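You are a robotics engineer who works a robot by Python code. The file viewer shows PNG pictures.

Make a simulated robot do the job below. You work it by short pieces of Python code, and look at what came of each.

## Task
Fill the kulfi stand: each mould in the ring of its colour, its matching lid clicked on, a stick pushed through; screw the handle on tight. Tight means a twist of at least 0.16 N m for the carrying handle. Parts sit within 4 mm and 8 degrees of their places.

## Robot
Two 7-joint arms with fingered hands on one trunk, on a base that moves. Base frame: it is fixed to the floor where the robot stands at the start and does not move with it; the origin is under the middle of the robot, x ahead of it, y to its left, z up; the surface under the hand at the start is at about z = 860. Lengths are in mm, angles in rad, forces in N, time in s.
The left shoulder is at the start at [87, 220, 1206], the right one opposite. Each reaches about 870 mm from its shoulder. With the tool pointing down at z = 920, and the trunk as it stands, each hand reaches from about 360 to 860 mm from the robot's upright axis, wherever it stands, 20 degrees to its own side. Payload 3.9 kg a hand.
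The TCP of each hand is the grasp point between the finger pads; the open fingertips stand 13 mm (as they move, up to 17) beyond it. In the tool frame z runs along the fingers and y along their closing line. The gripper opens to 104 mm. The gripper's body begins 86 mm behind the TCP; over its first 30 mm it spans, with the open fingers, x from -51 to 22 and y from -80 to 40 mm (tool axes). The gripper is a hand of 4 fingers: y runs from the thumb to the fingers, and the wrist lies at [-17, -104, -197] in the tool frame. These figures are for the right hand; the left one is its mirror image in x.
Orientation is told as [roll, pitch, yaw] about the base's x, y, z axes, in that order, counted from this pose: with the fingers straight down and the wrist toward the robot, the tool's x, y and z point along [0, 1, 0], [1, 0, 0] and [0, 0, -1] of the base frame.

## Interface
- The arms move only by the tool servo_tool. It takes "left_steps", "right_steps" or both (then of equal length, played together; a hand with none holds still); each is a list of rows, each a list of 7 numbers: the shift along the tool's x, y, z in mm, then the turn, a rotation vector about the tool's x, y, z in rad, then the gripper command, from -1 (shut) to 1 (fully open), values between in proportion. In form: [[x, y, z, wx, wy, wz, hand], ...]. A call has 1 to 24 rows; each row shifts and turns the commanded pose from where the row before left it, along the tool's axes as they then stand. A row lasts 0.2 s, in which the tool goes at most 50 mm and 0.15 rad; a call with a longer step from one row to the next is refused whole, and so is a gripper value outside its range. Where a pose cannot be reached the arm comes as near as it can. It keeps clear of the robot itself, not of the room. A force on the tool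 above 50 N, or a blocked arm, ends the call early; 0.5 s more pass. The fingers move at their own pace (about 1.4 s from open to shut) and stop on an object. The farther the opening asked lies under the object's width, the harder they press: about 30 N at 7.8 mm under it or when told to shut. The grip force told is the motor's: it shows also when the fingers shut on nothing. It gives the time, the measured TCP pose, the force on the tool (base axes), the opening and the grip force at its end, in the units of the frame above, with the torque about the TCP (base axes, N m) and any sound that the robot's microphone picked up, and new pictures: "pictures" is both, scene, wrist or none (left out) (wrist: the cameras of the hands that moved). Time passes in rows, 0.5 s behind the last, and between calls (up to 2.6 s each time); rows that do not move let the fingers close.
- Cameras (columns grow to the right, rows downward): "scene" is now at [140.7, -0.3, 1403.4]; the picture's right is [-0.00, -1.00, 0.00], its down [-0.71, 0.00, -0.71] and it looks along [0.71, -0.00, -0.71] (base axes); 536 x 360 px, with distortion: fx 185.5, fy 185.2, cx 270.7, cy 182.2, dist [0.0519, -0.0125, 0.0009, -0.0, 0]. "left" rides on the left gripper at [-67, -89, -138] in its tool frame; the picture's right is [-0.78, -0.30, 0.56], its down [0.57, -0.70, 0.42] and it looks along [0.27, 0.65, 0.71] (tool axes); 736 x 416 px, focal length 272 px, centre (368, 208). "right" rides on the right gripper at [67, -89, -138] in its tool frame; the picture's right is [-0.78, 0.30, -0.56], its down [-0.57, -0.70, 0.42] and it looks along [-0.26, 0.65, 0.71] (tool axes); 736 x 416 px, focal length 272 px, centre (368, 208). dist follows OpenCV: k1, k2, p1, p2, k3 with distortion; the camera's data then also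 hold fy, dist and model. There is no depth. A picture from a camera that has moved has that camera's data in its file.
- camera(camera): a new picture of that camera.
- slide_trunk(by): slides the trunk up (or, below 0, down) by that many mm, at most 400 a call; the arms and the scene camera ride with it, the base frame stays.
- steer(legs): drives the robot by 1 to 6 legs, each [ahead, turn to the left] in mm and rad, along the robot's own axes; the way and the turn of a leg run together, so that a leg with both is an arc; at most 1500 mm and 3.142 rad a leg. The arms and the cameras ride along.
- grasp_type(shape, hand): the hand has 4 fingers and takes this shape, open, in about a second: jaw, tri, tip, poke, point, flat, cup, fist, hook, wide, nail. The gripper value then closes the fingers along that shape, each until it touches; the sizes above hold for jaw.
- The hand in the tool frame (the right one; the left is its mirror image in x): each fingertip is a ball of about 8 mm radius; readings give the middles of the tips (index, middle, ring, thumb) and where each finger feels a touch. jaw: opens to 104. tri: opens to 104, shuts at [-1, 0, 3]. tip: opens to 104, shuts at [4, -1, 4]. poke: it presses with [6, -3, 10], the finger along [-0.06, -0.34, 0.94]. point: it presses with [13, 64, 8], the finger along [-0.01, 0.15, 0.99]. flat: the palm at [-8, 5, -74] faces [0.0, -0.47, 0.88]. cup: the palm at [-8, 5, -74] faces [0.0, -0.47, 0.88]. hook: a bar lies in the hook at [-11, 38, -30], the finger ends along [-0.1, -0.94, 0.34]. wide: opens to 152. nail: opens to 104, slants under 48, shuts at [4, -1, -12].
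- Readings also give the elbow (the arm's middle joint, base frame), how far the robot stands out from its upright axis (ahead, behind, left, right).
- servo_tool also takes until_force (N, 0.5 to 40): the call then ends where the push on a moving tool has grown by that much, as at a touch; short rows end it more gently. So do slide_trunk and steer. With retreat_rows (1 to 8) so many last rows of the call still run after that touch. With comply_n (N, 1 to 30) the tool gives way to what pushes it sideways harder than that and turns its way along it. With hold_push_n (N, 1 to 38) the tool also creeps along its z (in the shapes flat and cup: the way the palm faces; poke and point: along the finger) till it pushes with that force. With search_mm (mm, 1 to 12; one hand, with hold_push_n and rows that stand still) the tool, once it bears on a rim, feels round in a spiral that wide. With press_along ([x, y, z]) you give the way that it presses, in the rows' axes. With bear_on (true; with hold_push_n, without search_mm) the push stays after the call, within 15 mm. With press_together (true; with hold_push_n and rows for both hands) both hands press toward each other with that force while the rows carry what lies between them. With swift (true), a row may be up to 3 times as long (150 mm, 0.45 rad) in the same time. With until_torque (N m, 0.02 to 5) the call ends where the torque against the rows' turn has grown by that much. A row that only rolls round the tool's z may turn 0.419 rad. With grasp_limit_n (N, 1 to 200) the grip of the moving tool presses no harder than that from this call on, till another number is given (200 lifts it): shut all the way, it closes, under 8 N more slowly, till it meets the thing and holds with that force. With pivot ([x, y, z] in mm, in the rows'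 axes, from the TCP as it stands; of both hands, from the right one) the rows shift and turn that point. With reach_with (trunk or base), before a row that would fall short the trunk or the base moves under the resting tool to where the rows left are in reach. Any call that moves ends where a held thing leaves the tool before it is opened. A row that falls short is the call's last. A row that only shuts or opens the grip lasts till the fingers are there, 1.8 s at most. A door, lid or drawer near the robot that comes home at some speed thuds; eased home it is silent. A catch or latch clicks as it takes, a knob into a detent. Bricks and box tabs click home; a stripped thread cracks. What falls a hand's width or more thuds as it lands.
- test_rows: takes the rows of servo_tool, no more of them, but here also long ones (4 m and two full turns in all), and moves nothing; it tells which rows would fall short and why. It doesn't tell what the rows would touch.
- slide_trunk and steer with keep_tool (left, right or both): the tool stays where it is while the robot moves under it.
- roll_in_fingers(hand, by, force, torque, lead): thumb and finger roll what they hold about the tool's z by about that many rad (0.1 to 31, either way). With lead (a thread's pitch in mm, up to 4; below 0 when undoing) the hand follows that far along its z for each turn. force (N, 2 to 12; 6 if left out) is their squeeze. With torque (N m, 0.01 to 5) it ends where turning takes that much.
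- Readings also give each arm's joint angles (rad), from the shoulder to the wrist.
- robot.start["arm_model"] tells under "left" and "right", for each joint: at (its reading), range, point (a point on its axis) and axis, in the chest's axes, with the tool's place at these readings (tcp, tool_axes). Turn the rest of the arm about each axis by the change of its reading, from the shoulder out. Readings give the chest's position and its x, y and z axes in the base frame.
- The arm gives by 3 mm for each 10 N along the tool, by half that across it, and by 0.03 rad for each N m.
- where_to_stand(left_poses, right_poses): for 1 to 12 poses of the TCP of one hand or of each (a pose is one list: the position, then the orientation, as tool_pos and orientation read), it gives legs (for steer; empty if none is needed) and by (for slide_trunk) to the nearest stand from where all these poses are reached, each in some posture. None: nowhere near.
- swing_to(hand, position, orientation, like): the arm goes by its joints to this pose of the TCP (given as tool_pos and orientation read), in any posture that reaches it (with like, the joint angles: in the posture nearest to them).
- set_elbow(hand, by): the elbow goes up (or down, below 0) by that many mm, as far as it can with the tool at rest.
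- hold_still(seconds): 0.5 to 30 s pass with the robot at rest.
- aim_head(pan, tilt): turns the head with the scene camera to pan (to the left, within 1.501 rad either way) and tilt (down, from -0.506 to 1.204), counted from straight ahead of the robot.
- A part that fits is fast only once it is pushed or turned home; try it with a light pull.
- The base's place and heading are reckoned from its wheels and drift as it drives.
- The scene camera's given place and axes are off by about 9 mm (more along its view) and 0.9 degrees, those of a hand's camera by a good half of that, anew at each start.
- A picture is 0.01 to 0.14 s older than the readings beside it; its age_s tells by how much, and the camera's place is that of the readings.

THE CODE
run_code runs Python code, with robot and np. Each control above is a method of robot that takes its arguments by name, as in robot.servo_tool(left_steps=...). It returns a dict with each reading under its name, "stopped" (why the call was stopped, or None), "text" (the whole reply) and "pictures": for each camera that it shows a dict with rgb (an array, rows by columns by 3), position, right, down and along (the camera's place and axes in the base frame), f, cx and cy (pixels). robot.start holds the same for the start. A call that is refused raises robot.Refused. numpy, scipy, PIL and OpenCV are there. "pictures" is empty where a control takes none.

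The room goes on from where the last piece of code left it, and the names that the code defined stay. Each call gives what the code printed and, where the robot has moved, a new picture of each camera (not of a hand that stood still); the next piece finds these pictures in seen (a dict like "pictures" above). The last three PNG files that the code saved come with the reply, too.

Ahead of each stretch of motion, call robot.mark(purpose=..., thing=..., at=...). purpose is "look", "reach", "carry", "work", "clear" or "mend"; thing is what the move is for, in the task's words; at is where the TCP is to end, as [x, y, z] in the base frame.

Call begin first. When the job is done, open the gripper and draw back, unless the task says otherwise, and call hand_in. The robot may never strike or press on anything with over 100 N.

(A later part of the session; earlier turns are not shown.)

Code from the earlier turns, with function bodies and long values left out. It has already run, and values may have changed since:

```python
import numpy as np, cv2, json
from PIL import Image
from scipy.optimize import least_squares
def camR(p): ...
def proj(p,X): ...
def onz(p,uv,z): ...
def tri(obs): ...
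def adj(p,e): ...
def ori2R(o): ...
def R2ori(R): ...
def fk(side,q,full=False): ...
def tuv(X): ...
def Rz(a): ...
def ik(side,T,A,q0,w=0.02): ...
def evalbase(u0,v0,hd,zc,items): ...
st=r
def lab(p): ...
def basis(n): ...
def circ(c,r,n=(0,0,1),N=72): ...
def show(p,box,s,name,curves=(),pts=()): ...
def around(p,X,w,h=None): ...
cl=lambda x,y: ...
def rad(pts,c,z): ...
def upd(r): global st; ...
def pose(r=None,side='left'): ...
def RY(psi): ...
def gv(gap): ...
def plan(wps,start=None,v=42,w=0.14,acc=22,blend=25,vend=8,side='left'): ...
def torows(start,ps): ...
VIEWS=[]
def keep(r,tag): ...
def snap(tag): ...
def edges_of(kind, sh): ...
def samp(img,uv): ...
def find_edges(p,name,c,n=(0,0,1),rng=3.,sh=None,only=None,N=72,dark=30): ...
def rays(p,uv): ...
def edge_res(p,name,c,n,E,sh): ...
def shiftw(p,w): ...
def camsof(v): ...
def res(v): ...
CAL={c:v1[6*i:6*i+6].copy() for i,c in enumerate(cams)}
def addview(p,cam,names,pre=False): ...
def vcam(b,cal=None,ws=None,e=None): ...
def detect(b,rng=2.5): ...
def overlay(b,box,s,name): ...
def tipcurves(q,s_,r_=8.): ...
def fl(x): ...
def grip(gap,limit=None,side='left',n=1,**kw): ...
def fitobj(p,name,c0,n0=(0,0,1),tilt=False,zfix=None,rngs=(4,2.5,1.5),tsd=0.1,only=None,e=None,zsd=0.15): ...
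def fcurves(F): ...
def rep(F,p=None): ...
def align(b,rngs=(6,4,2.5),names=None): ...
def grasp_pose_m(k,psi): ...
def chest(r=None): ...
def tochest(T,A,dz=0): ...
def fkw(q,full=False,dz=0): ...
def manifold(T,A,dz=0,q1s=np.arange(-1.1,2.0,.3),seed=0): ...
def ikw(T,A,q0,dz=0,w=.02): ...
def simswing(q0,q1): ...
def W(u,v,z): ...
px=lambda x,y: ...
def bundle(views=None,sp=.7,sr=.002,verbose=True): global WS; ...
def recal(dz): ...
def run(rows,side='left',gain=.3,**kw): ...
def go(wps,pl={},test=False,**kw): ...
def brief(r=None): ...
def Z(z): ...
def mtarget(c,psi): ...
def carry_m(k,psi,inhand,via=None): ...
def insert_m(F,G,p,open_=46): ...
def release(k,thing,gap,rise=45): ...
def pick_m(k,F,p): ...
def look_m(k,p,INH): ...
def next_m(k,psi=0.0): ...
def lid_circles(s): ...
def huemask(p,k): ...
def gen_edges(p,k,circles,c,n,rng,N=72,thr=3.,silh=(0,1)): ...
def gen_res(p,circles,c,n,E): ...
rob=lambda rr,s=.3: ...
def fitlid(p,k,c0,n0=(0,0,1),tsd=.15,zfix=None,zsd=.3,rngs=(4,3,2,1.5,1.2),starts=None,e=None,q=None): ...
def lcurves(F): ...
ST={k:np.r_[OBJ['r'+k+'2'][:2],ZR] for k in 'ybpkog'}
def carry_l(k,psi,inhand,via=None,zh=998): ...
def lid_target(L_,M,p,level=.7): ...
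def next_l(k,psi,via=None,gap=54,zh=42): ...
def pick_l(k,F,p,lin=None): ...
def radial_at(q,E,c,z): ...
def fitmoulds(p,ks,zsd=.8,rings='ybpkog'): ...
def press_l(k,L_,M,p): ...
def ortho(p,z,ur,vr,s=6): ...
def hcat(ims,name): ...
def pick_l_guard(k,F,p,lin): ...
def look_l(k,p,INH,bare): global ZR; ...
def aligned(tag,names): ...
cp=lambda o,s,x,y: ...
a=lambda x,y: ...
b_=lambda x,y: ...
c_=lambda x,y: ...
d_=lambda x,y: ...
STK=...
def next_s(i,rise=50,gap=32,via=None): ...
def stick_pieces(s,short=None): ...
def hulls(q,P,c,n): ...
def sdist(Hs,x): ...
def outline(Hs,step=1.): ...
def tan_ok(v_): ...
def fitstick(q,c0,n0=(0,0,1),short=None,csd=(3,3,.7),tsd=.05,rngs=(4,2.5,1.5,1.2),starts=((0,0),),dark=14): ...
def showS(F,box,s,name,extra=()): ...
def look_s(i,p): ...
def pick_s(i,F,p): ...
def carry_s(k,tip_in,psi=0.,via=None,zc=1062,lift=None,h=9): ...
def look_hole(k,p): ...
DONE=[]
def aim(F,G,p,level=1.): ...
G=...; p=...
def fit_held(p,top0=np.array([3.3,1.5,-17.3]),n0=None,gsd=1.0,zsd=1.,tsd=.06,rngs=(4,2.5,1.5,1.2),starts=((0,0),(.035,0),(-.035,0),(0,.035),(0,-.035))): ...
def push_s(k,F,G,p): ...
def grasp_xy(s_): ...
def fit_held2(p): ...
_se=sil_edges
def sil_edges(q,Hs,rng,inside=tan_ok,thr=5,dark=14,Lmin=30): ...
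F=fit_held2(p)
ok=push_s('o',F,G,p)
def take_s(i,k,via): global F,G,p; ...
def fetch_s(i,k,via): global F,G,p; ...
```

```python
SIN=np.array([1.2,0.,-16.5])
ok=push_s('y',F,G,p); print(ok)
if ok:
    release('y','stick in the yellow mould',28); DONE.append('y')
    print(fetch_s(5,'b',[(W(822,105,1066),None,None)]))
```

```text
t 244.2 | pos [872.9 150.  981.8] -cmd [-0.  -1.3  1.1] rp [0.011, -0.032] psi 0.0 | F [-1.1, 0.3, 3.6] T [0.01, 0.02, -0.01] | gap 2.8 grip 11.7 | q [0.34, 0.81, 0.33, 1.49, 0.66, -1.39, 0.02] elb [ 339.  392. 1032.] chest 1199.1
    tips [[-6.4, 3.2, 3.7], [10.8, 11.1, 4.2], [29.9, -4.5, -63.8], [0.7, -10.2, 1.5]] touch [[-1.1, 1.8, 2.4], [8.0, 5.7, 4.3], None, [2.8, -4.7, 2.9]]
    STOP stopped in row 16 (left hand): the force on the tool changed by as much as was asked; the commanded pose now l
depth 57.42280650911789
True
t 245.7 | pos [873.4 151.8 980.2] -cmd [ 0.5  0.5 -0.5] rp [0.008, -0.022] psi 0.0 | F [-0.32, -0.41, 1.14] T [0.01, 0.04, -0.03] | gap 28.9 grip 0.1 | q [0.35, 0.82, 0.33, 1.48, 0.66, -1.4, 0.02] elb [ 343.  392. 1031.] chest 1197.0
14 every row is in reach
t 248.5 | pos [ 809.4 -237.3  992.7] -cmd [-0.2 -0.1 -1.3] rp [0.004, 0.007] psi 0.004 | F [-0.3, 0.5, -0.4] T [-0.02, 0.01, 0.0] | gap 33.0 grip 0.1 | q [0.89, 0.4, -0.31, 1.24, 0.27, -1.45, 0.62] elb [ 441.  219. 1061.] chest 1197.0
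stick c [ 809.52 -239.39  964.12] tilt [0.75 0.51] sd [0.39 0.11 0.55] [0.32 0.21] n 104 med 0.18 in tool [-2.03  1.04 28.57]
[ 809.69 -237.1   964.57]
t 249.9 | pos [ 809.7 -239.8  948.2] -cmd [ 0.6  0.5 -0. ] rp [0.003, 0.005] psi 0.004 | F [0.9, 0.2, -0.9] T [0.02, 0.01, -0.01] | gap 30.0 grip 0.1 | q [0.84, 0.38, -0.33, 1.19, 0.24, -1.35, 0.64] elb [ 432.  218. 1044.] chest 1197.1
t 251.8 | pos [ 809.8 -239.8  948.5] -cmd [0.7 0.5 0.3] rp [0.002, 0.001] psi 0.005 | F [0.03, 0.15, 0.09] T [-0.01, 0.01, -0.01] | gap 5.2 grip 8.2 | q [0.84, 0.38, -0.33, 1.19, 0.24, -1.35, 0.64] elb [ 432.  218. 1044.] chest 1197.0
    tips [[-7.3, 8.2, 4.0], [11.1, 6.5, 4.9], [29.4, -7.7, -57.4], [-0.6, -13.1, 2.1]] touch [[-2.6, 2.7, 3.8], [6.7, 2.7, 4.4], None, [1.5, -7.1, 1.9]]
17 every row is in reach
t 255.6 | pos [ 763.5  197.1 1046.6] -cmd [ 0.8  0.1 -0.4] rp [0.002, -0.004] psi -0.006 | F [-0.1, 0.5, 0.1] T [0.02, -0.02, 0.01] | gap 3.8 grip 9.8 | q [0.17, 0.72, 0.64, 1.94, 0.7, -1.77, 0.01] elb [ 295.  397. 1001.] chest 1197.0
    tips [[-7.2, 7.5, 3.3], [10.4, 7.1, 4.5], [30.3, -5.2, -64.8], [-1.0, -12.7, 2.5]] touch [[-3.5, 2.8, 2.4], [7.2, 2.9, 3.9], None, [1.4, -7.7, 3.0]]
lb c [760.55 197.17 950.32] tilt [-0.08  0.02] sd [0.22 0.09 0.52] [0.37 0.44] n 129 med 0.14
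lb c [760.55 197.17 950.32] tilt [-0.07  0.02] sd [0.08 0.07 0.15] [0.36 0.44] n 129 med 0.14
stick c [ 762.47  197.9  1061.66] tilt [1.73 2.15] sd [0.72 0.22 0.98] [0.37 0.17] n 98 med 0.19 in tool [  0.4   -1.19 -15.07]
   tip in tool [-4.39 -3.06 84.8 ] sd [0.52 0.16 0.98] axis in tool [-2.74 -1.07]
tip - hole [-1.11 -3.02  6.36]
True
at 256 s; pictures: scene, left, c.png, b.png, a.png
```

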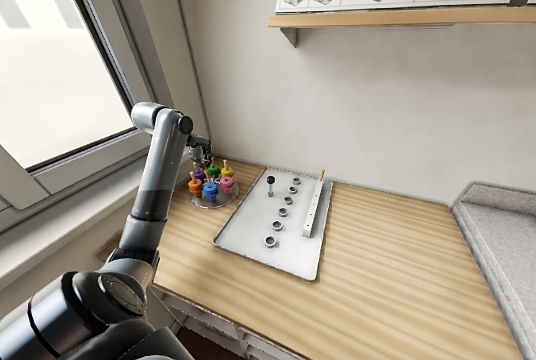

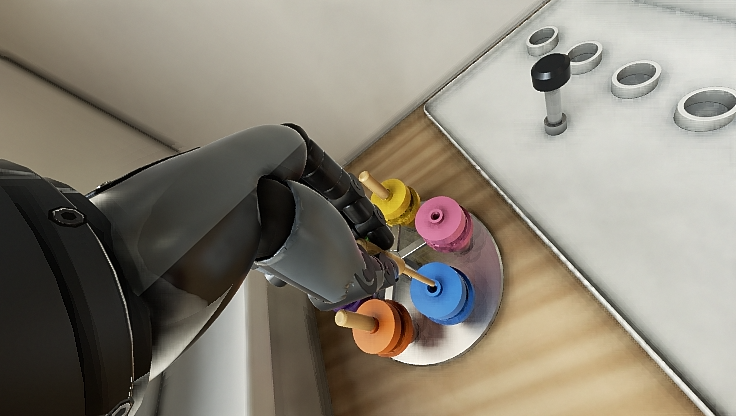

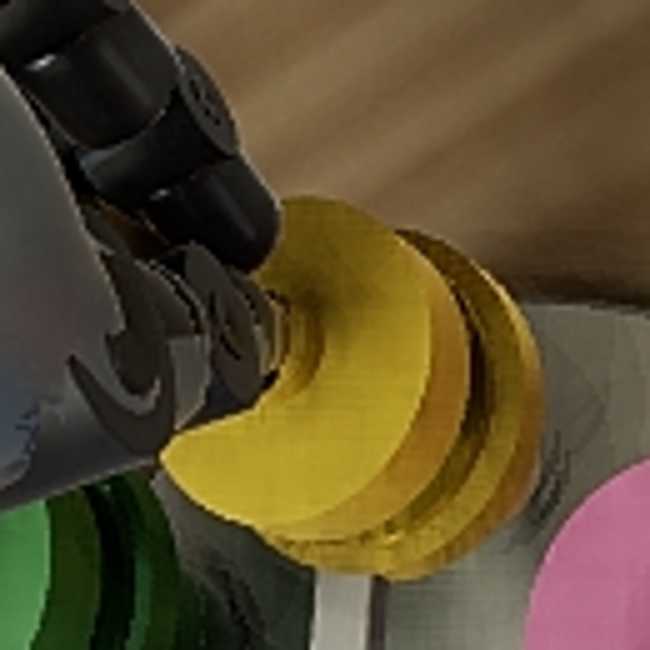

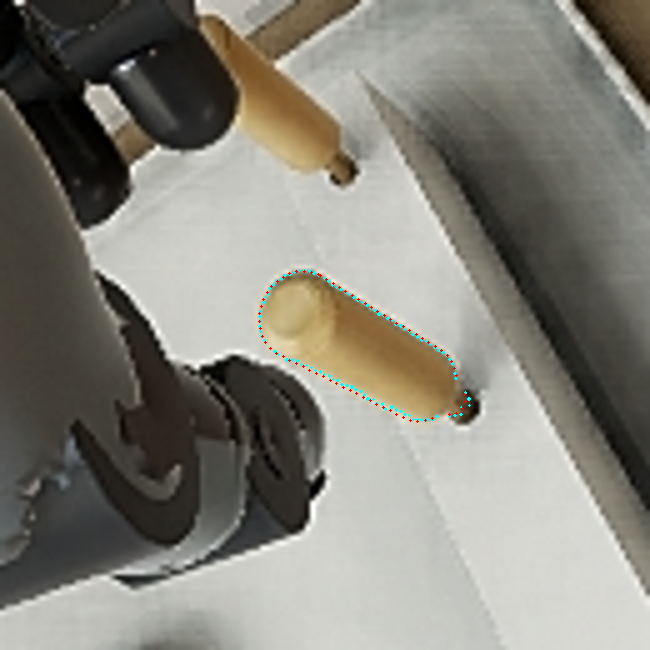

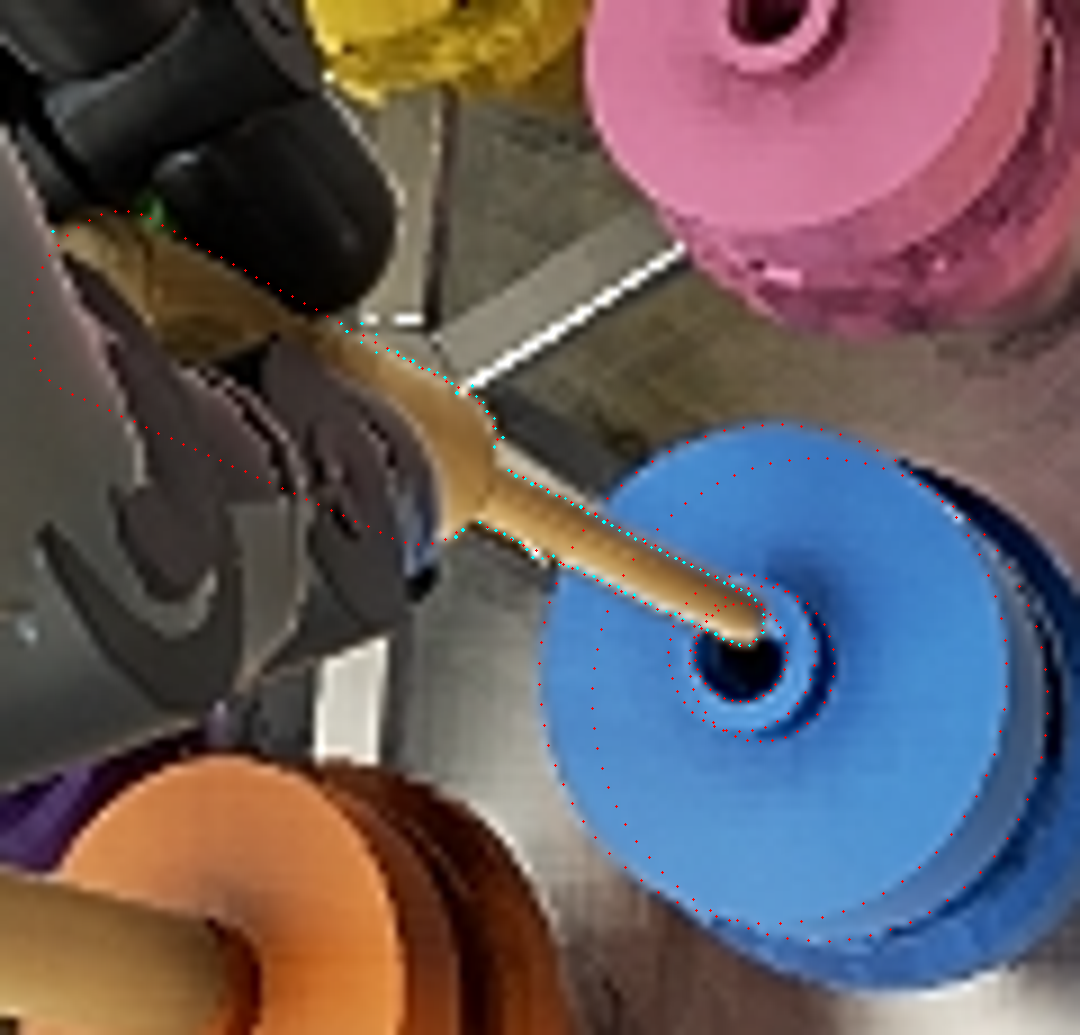

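```python
ok=push_s('b',F,G,p); print(ok)
if ok:
    release('b','stick in the blue mould',28); DONE.append('b')
    print(fetch_s(6,'k',[(W(872,105,1066),None,None)]))
```

```text
t 259.3 | pos [761.2 197.7 982. ] -cmd [-0.5  0.1  0. ] rp [0.035, -0.02] psi -0.005 | F [0.3, 0.2, 0.2] T [-0.01, 0.01, 0.0] | gap 5.2 grip 12.0 | q [0.05, 0.62, 0.59, 1.96, 0.61, -1.61, -0.03] elb [261. 384. 972.] chest 1196.8
    tips [[-7.0, 7.3, 4.5], [11.6, 6.3, 3.9], [30.3, -5.2, -64.8], [-0.4, -13.2, 1.7]] touch [[-4.0, 3.4, 4.2], [7.7, 1.3, 2.9], None, [1.1, -6.2, 1.8]]
    STOP stopped in row 15 (left hand): the force on the tool changed by as much as was asked; the commanded pose now l
depth 58.6720943316725
True
t 260.7 | pos [761.5 197.6 981.6] -cmd [-0.2  0.  -0.4] rp [0.035, -0.02] psi -0.005 | F [-0.02, 0.03, 0.4] T [-0.01, -0.02, 0.0] | gap 28.0 grip 0.0 | q [0.05, 0.62, 0.59, 1.96, 0.61, -1.61, -0.03] elb [261. 384. 972.] chest 1197.0
16 every row is in reach
t 264.1 | pos [ 857.4 -257.4  995. ] -cmd [-0.7  0.7  0.3] rp [0.0, 0.001] psi -0.002 | F [0.3, -0.3, -0.4] T [-0.01, -0.01, 0.04] | gap 31.6 grip 0.0 | q [1.1, 0.35, -0.3, 0.83, 0.28, -1.26, 0.53] elb [ 469.  181. 1112.] chest 1197.0
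stick c [ 857.32 -260.88  964.09] tilt [-0.31 -0.81] sd [0.4  0.11 0.55] [0.33 0.21] n 96 med 0.22 in tool [-3.28  1.2  30.91]
[ 858.39 -258.46  964.57]
t 265.5 | pos [ 857.  -261.8  947.2] -cmd [-0.2  0.2 -0.2] rp [-0.002, -0.001] psi -0.002 | F [-0.5, 0.2, -0.6] T [0.03, -0.02, 0.01] | gap 28.6 grip 0.0 | q [1.06, 0.32, -0.32, 0.77, 0.26, -1.16, 0.56] elb [ 457.  176. 1096.] chest 1197.0
t 267.2 | pos [ 857.1 -262.4  946.7] -cmd [-0.1 -0.4 -0.7] rp [-0.002, -0.001] psi -0.002 | F [0.07, 0.15, 0.05] T [0.0, -0.04, -0.01] | gap 4.8 grip 8.2 | q [1.06, 0.32, -0.32, 0.76, 0.26, -1.16, 0.56] elb [ 457.  176. 1096.] chest 1196.9
    tips [[-7.4, 4.4, 1.7], [10.6, 10.4, 3.8], [29.7, -6.9, -57.8], [-0.4, -11.1, 2.8]] touch [[-2.3, 1.3, 1.2], [8.5, 6.0, 4.2], None, [1.2, -4.7, 1.8]]
16 every row is in reach
t 270.9 | pos [ 803.2  139.3 1046.9] -cmd [-0.3 -0.5 -0.2] rp [-0.002, -0.001] psi -0.002 | F [-0.5, -0.2, 1.0] T [0.02, 0.01, 0.01] | gap 5.2 grip 8.3 | q [0.34, 0.72, 0.47, 1.8, 0.6, -1.72, 0.07] elb [ 337.  381. 1014.] chest 1196.6
    tips [[-6.8, 5.1, 2.5], [10.6, 10.4, 3.8], [29.9, -3.7, -64.2], [-0.4, -11.8, 2.2]] touch [[-0.7, 2.5, 2.1], [9.2, 5.3, 3.9], None, [2.7, -5.8, 3.3]]
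lk c [803.65 142.69 950.75] tilt [0.01 0.15] sd [0.22 0.09 0.53] [0.37 0.43] n 132 med 0.14
lk c [803.64 142.69 950.77] tilt [0.02 0.15] sd [0.08 0.08 0.15] [0.36 0.43] n 132 med 0.15
stick c [ 805.44  142.18 1063.93] tilt [2.5  0.31] sd [0.81 0.34 1.01] [0.46 0.24] n 71 med 0.14 in tool [  3.45   1.09 -17.04]
   tip in tool [ 1.58 -2.9  82.86] sd [0.55 0.18 1.01] axis in tool [-1.07 -2.28]
tip - hole [-2.57 -1.06  8.16]
True
at 271 s; pictures: scene, left, c.png, b.png, a.png
```

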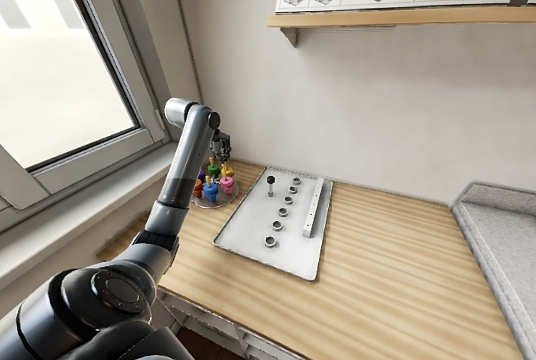

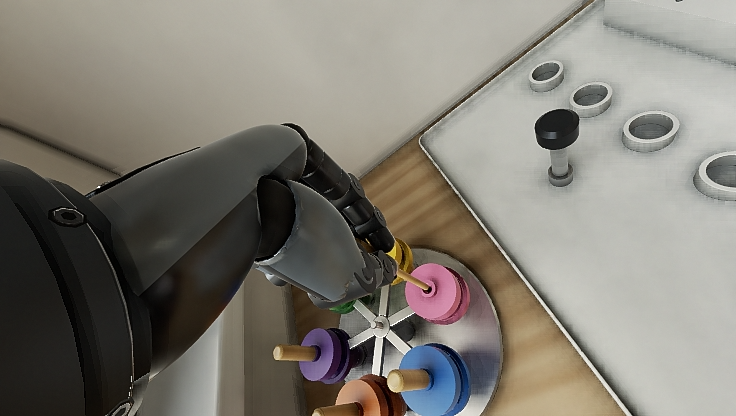

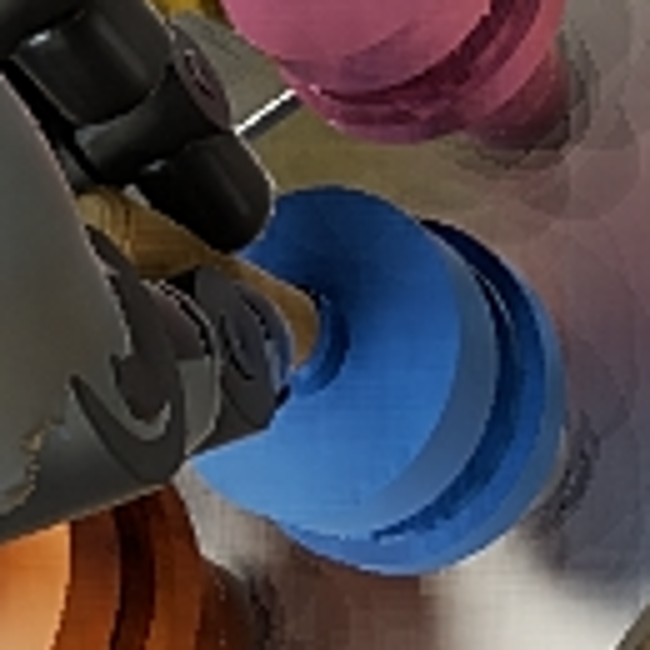

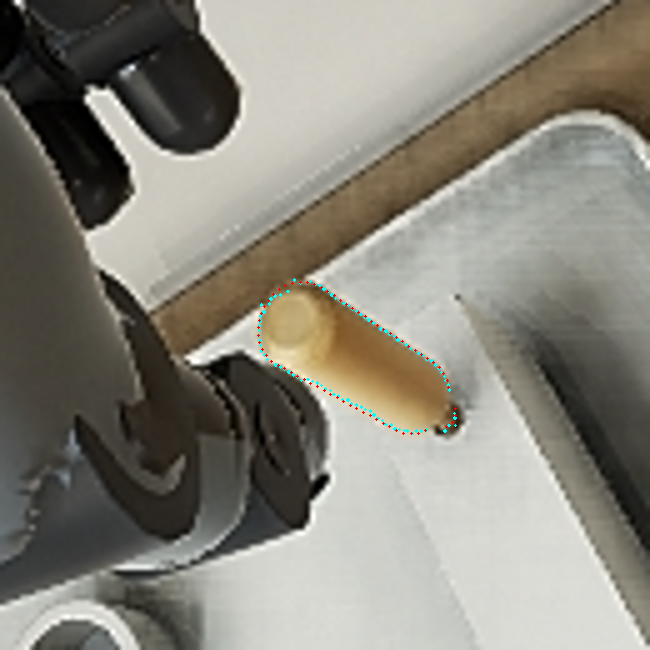

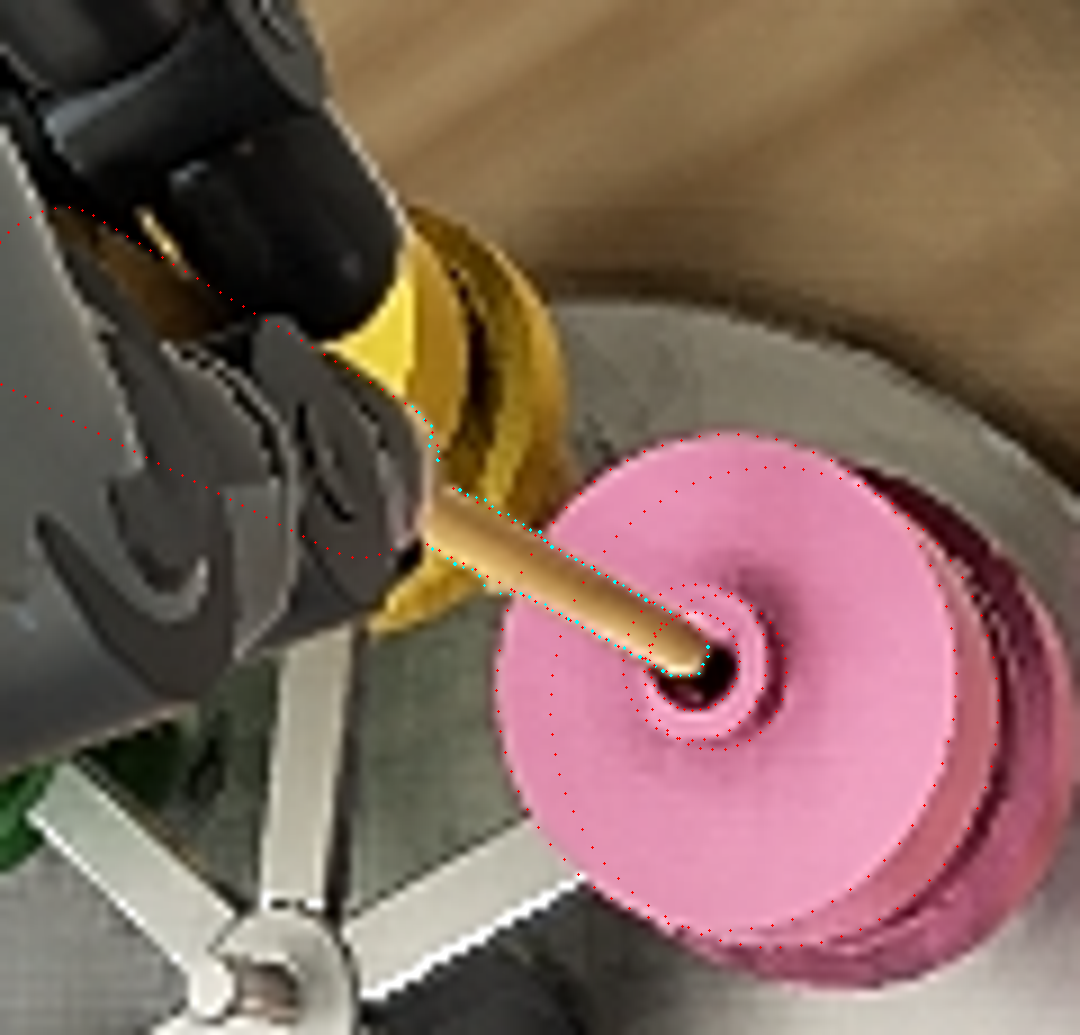

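```python
ok=push_s('k',F,G,p); print(ok)
if ok: release('k','stick in the pink mould',28); DONE.append('k')
tags={v_['tag']:i for i,v_ in enumerate(VIEWS)}
HT=W(764,252,961)
ims=[]
for tg in ['over lid y','lid y over','at lid o','over s4']:
    pp=VIEWS[tags[tg]]; ims.append(show(pp,around(adj(pp,CAL['left']),HT-Z(45),65,70),3,None))
hcat(ims,'a.png')
ims=[]; HUB=np.mean([ST[k] for k in ST],0); HUB[2]=930
for tg in ['yellow set','lid p over','lid g over','stick in p','stick over k','lid y over']:
    pp=VIEWS[tags[tg]]; ims.append(show(pp,around(adj(pp,CAL['left']),HUB,22),6,None))
hcat(ims,'b.png')
```

```text
t 274.8 | pos [803.6 139.6 979.3] -cmd [ 0.5 -0.8  0.8] rp [0.018, -0.028] psi -0.005 | F [-0.3, -0.1, 2.5] T [-0.01, 0.0, -0.01] | gap 4.4 grip 12.1 | q [0.21, 0.62, 0.45, 1.82, 0.53, -1.56, 0.04] elb [302. 370. 983.] chest 1196.5
    tips [[-6.8, 4.0, 1.7], [11.0, 9.1, 4.5], [29.9, -3.7, -64.2], [-0.4, -11.8, 2.2]] touch [[-0.7, 1.3, 2.1], [9.0, 5.0, 3.5], None, [2.1, -5.8, 3.1]]
    STOP stopped in row 16 (left hand): the force on the tool changed by as much as was asked; the commanded pose now l
depth 59.588027229769295
True
t 276.3 | pos [803.5 139.5 978.8] -cmd [ 0.4 -0.9  0.2] rp [0.017, -0.027] psi -0.005 | F [-0.1, -0.09, 0.83] T [0.02, 0.01, -0.01] | gap 28.1 grip 0.1 | q [0.21, 0.62, 0.45, 1.82, 0.53, -1.56, 0.04] elb [305. 368. 983.] chest 1196.6
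at 276 s; pictures: scene, left, c.png, a.png, b.png
```

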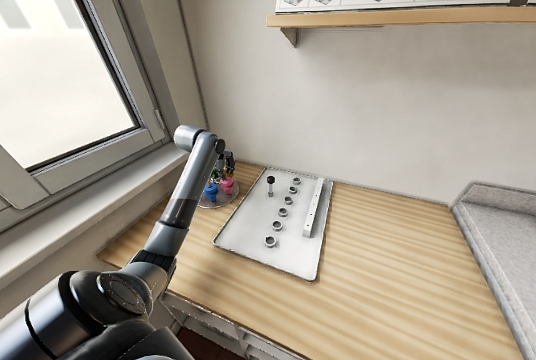

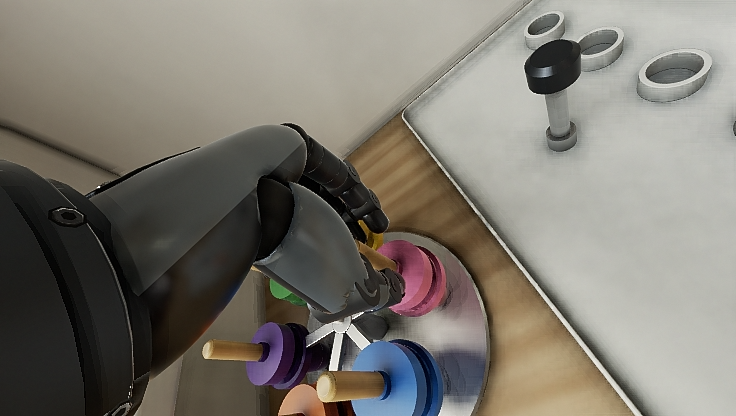

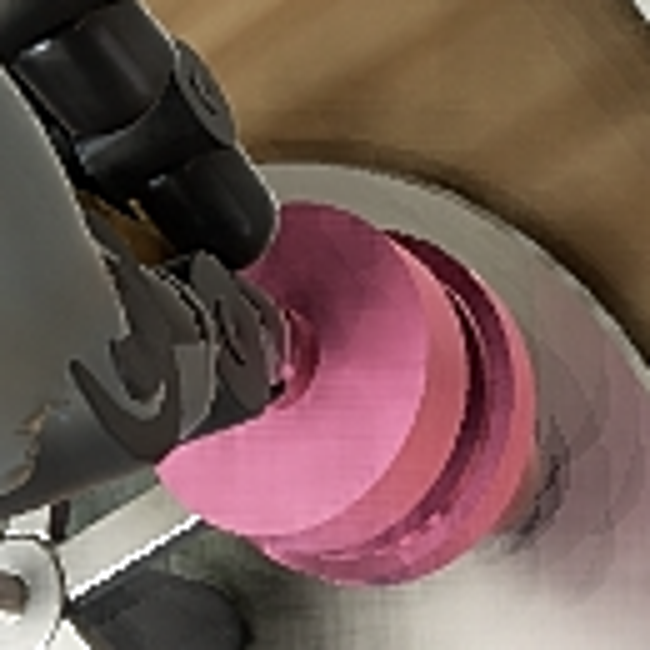

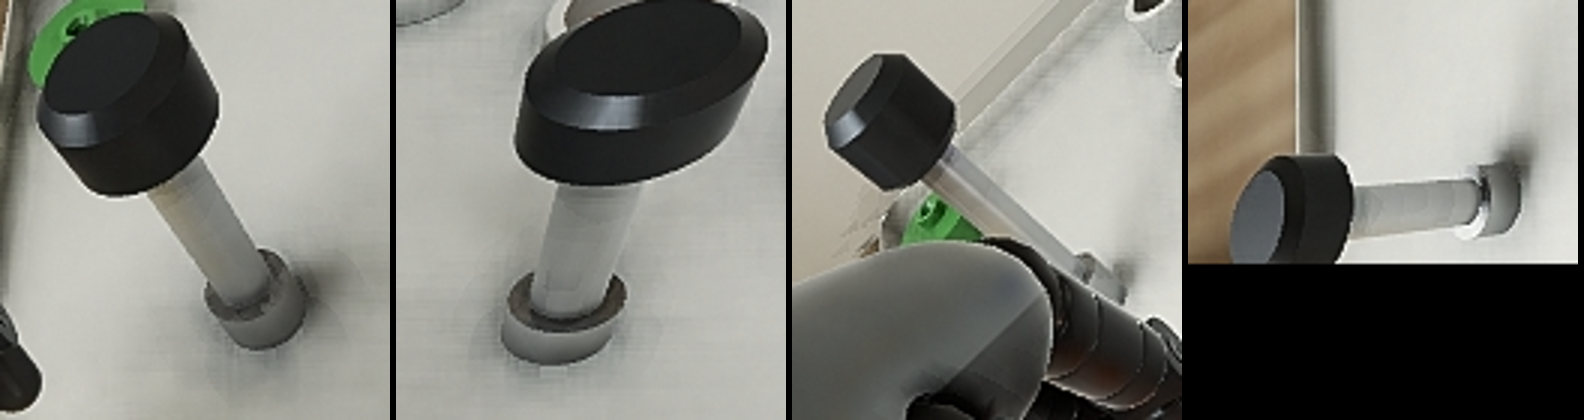

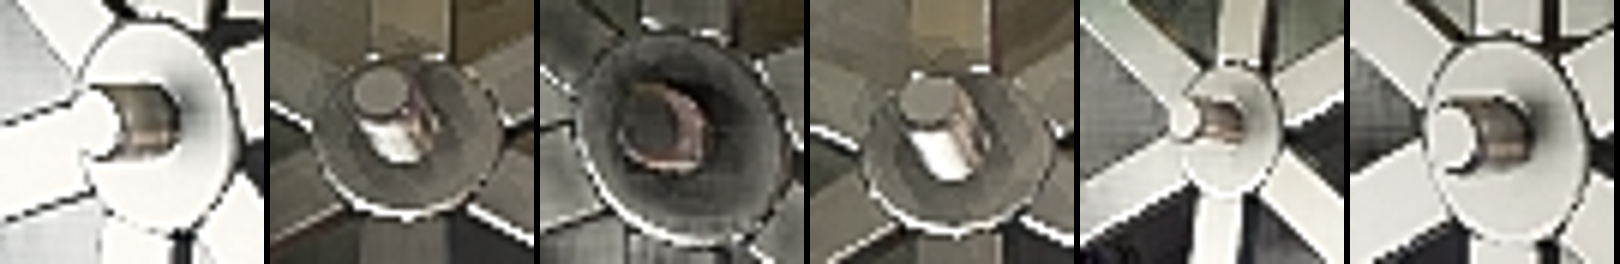

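```python
HS=dict(R=16.,r0=11.5,ch=4.,Lk=22.,rs=6.5,Lt=96.)
def handle_pieces(s,short=None): return [[(s['r0'],0),(s['R'],-s['ch']),(s['R'],-s['Lk'])],[(s['rs'],-s['Lk']+1),(s['rs'],-(short or s['Lt']))]]
def knob_edges(q,Hs,rng,thr=8,shaft=True):
    Lb=lab(q); H,W_=Lb.shape[:2]; X,Nn,ids=outline(Hs); out=[]; ts=np.arange(-rng-3,rng+3.01,.25)
    for x,nr,i in zip(X,Nn,ids):
        if not(6<x[0]<W_-7 and 6<x[1]<H-7) or (i==1 and not shaft): continue
        pts=x+np.outer(ts,nr); v_=np.stack([samp(Lb[...,j],pts) for j in range(3)],1)
        g=np.r_[0,0,(v_[4:,0]-v_[:-4,0]) if i==0 else np.linalg.norm(v_[4:]-v_[:-4],axis=1),0,0]; best=None
        for j in range(9,len(g)-9):
            if g[j]<(thr if i==0 else 4) or g[j]<g[j-1] or g[j]<g[j+1] or abs(ts[j])>rng: continue
            if i==0 and v_[j-5,0]>45: continue
            if i==1 and (np.hypot(*v_[j-5,1:])>22 or v_[j-5,0]<15): continue
            sc=g[j]*np.exp(-ts[j]**2/(2*rng**2))
            if best is None or sc>best[0]: best=(sc,j)
        if best is None: continue
        j=best[1]; sl=slice(j-3,j+4); w_=np.clip(g[sl]-0.6*g[j],0,None); e=x+nr*(w_*ts[sl]).sum()/w_.sum(); out.append((i,e[0],e[1]))
    return np.array(out).reshape(-1,3)
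hv=['over lid y','lid y over','at lid o','between','lid k over','lid b over','stick over y','stick over k','stick over b','b over ring','over s4']
qs=[]
for tg in hv: pp=VIEWS[tags[tg]]; lab(pp); qs.append(adj(pp,CAL['left']))
ks=['R','r0','ch','Lk','rs']; x=np.r_[[HS[k] for k in ks],HT,0,0,np.zeros(3*len(qs))]; k0=x[:5].copy()
for rng in (6,4,2.5,1.5):
    Hf=lambda x,j:hulls(qs[j],handle_pieces({**HS,**dict(zip(ks,x[:5]))},78),x[5:8]+x[10+3*j:13+3*j],np.r_[x[8:10],1])
    Es=[knob_edges(qs[j],Hf(x,j),rng) for j in range(len(qs))]
    f=lambda x:np.concatenate([rob(sdist(Hf(x,j),Es[j][:,1:]),.35 if rng<2 else 1) for j in range(len(qs))]+[(x[:5]-k0)/3,x[10:]/.8,x[8:10]/.02])
    x=least_squares(f,x,x_scale='jac',max_nfev=10).x
HS.update(zip(ks,map(float,x[:5]))); HT=x[5:8].copy(); HN=x[8:10].copy(); print(HS,HT,tuv(HT),np.degrees(HN)); print(x[10:].reshape(-1,3).round(1))
hcat([showS(dict(q=qs[j],E=Es[j],Hs=Hf(x,j)),around(qs[j],HT-Z(45),60,70),4,None) for j in (0,1,7)],'a.png')
o=[]
for j,(tg,uv) in enumerate([('lid p over',(380-270,92)),('lid g over',(652-540,123)),('stick in p',(929-810,98)),('lid y over',(1452-1350,138)),('yellow set',(95,120))]):
    pp=VIEWS[tags[tg]]; q=adj(pp,CAL['left']); bx=[int(round(b)) for b in around(q,HUB,22)]; o.append((q,cp(bx[:2],6,*uv)))
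print('stud top',*tri(o)); o=[]
for j,(tg,uv) in enumerate([('lid p over',(408-270,136)),('lid g over',(682-540,138)),('stick in p',(960-810,154)),('lid y over',(1507-1350,141)),('yellow set',(155,127))]):
    pp=VIEWS[tags[tg]]; q=adj(pp,CAL['left']); bx=[int(round(b)) for b in around(q,HUB,22)]; o.append((q,cp(bx[:2],6,*uv)))
print('hub top',*tri(o),HUB)
```

```text
{'R': 15.661284714802198, 'r0': 13.730549353574766, 'ch': 2.1220865344963307, 'Lk': 17.946774095083544, 'rs': 6.82895952345352, 'Lt': 96.0} [803.2  -35.99 962.8 ] [763.64 251.57 962.8 ] [ 0.1  -0.12]
[[-0.1  0.1  0.1]
 [ 0.3  1.4  0.2]
 [-0.8 -0.5  0.2]
 [ 0.1  0.  -0.1]
 [ 0.8 -0.  -0.4]
 [ 0.4  1.2 -0.3]
 [ 0.8  0.1  1.1]
 [-0.1 -1.1  1. ]
 [-0.5 -0.6  0.4]
 [-0.5  0.8 -0.3]
 [-0.5 -1.3 -2. ]]
stud top [830.38 208.39 940.23] [[0.7, 1.3], [0.4, -0.4], [-0.2, -0.5], [-0.4, -1.8], [-0.6, 1.2]]
hub top [829.7  208.64 926.25] [[0.7, 1.6], [0.7, -0.0], [-0.5, -0.9], [-0.4, -1.5], [-0.6, 0.6]] [829.93 209.05 930.  ]
at 276 s; pictures: a.png
```

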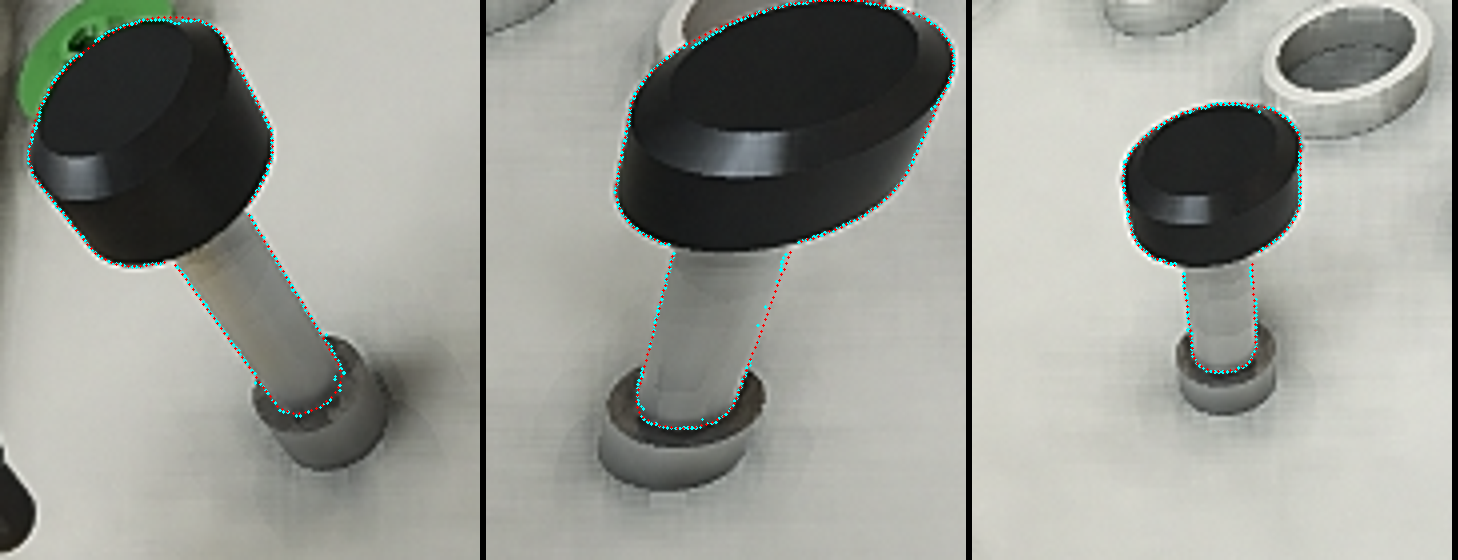

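```python
import inspect
r=robot.camera(camera='scene'); ps=r['pictures']['scene']
Image.fromarray(ps['rgb']).resize((1608,1080),Image.BICUBIC).save('scene.png')
p=snap('now'); Image.fromarray(p['rgb']).resize((1472,832),Image.BICUBIC).save('left.png')
ims=[]
for i,v in enumerate(VIEWS):
    try:
        lab(v); q=adj(v,CAL['left']); c=(HT-Z(50)-q['position'])@camR(q).T
        uv=proj(q,HT-Z(50))[0]
        if c[2]>0 and 30<uv[0]<700 and 30<uv[1]<390: print(i,v['tag'],uv.round(),round(np.linalg.norm(c)))
    except Exception as e: print(i,e)
```

```text
0 after drive [373. 316.] 493
1 over yellow [266. 256.] 404
2 at yellow [224. 239.] 375
3 holds yellow [225. 239.] 374
7 between [513. 145.] 363
8 over blue [312. 251.] 362
9 holds blue [263. 233.] 320
10 b over ring [575.  73.] 340
11 over purple [324. 251.] 298
13 over k [339. 317.] 266
14 k over ring [536. 122.] 307
19 over lid o [319. 144.] 294
20 at lid o [288. 117.] 274
21 holds lid o [288. 117.] 273
25 over lid y [437. 154.] 197
26 lid y over [656. 120.] 285
27 lid y home [685.  62.] 247
28 over lid k [211. 196.] 447
29 lid k over [534. 116.] 300
30 lid k home [528.  74.] 265
39 lid b over [596.  61.] 331
41 over s1 [264. 265.] 399
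42 holds s1 [235. 254.] 378
43 s1 lifted [275. 267.] 411
48 over s2 [269. 299.] 375
49 holds s2 [234. 294.] 352
52 over s3 [271. 344.] 352
53 holds s3 [233. 343.] 327
54 stick over o [617.  55.] 404
58 stick over y [657. 175.] 320
59 stick in y [684. 117.] 266
62 stick over b [552. 102.] 375
63 stick in b [550.  45.] 328
66 stick over k [558. 156.] 330
67 stick in k [555. 107.] 275
68 now [558. 107.] 275
at 276 s; pictures: scene.png, left.png
```

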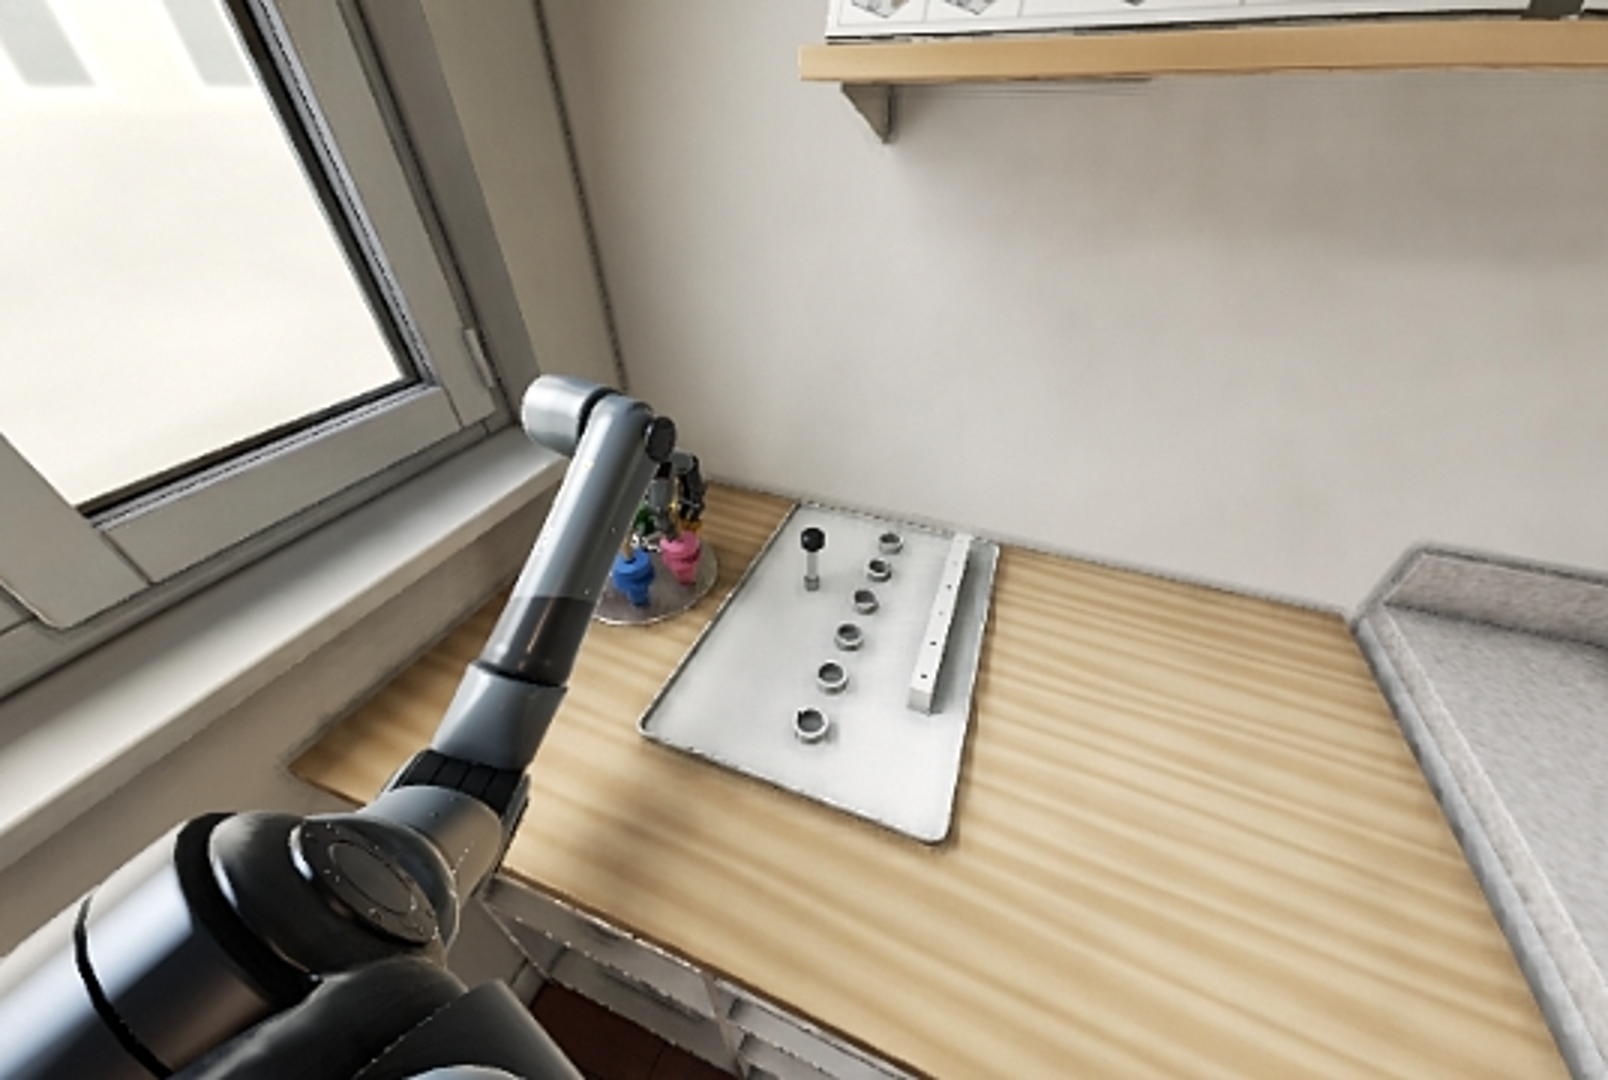

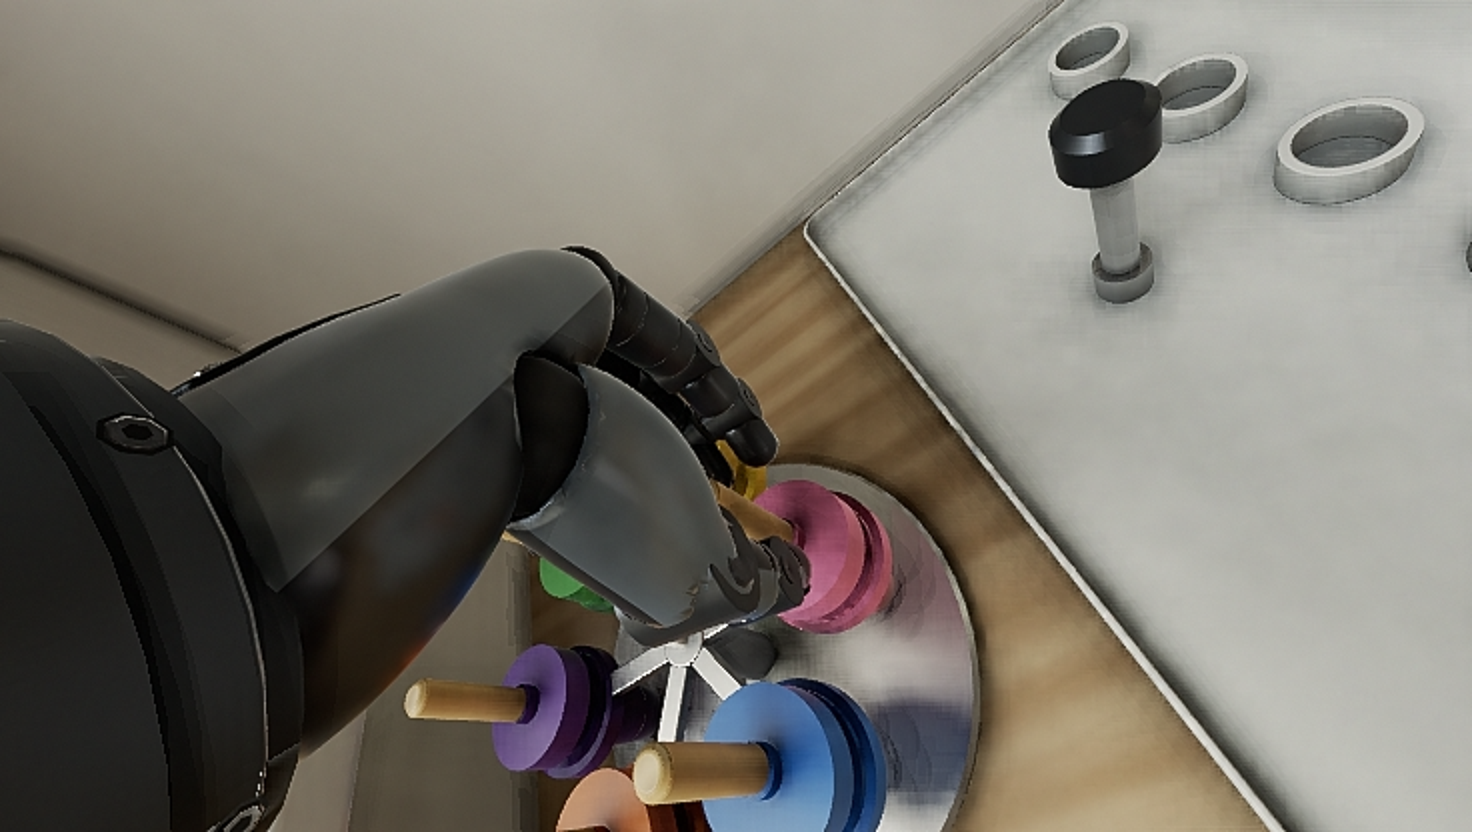

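```python
ims=[]
for i in (20,25,27,30,68):
    v=VIEWS[i]; q=adj(v,CAL['left'])
    ims.append(show(q,around(q,HT-Z(60),32,60),6,None))
hcat(ims,'a.png')
ims=[]
SUD=np.array([830.3,208.5,940.2])
L=[]
for i,v in enumerate(VIEWS):
    q=adj(v,CAL['left']); c=(SUD-q['position'])@camR(q).T; uv=proj(q,SUD)[0]
    if c[2]>0 and 400<uv[0]<700 and 30<uv[1]<390 or (c[2]>0 and 30<uv[0]<700 and 330<uv[1]<390): L.append(i); print(i,v['tag'],uv.round(),round(np.linalg.norm(c)))
for i in L[:12:2]:
    q=adj(VIEWS[i],CAL['left']); ims.append(show(q,around(q,SUD-Z(8),26,30),6,None))
hcat(ims,'b.png')
```

```text
4 yellow over ring [411. 369.] 236
5 yellow in ring [357. 374.] 176
6 yellow set [393. 376.] 214
12 p over ring [499. 238.] 224
16 o over ring [410. 202.] 262
18 g over ring [495. 340.] 212
22 lid o over [403. 197.] 255
26 lid y over [407. 373.] 219
27 lid y home [371. 379.] 175
32 lid g over [494. 337.] 201
33 lid g home [472. 332.] 152
36 lid p over [494. 230.] 214
37 lid p home [477. 202.] 170
41 over s1 [131. 387.] 548
42 holds s1 [ 91. 387.] 534
43 s1 lifted [147. 384.] 555
44 stick over p [506. 251.] 260
45 stick over p b [506. 251.] 260
46 tip at p [500. 254.] 257
47 stick in p [483. 223.] 203
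50 stick over g [509. 339.] 250
51 stick in g [489. 333.] 185
54 stick over o [436. 220.] 289
55 stick in o [412. 192.] 236
58 stick over y [430. 380.] 268
59 stick in y [392. 381.] 207
at 276 s; pictures: a.png, b.png
```

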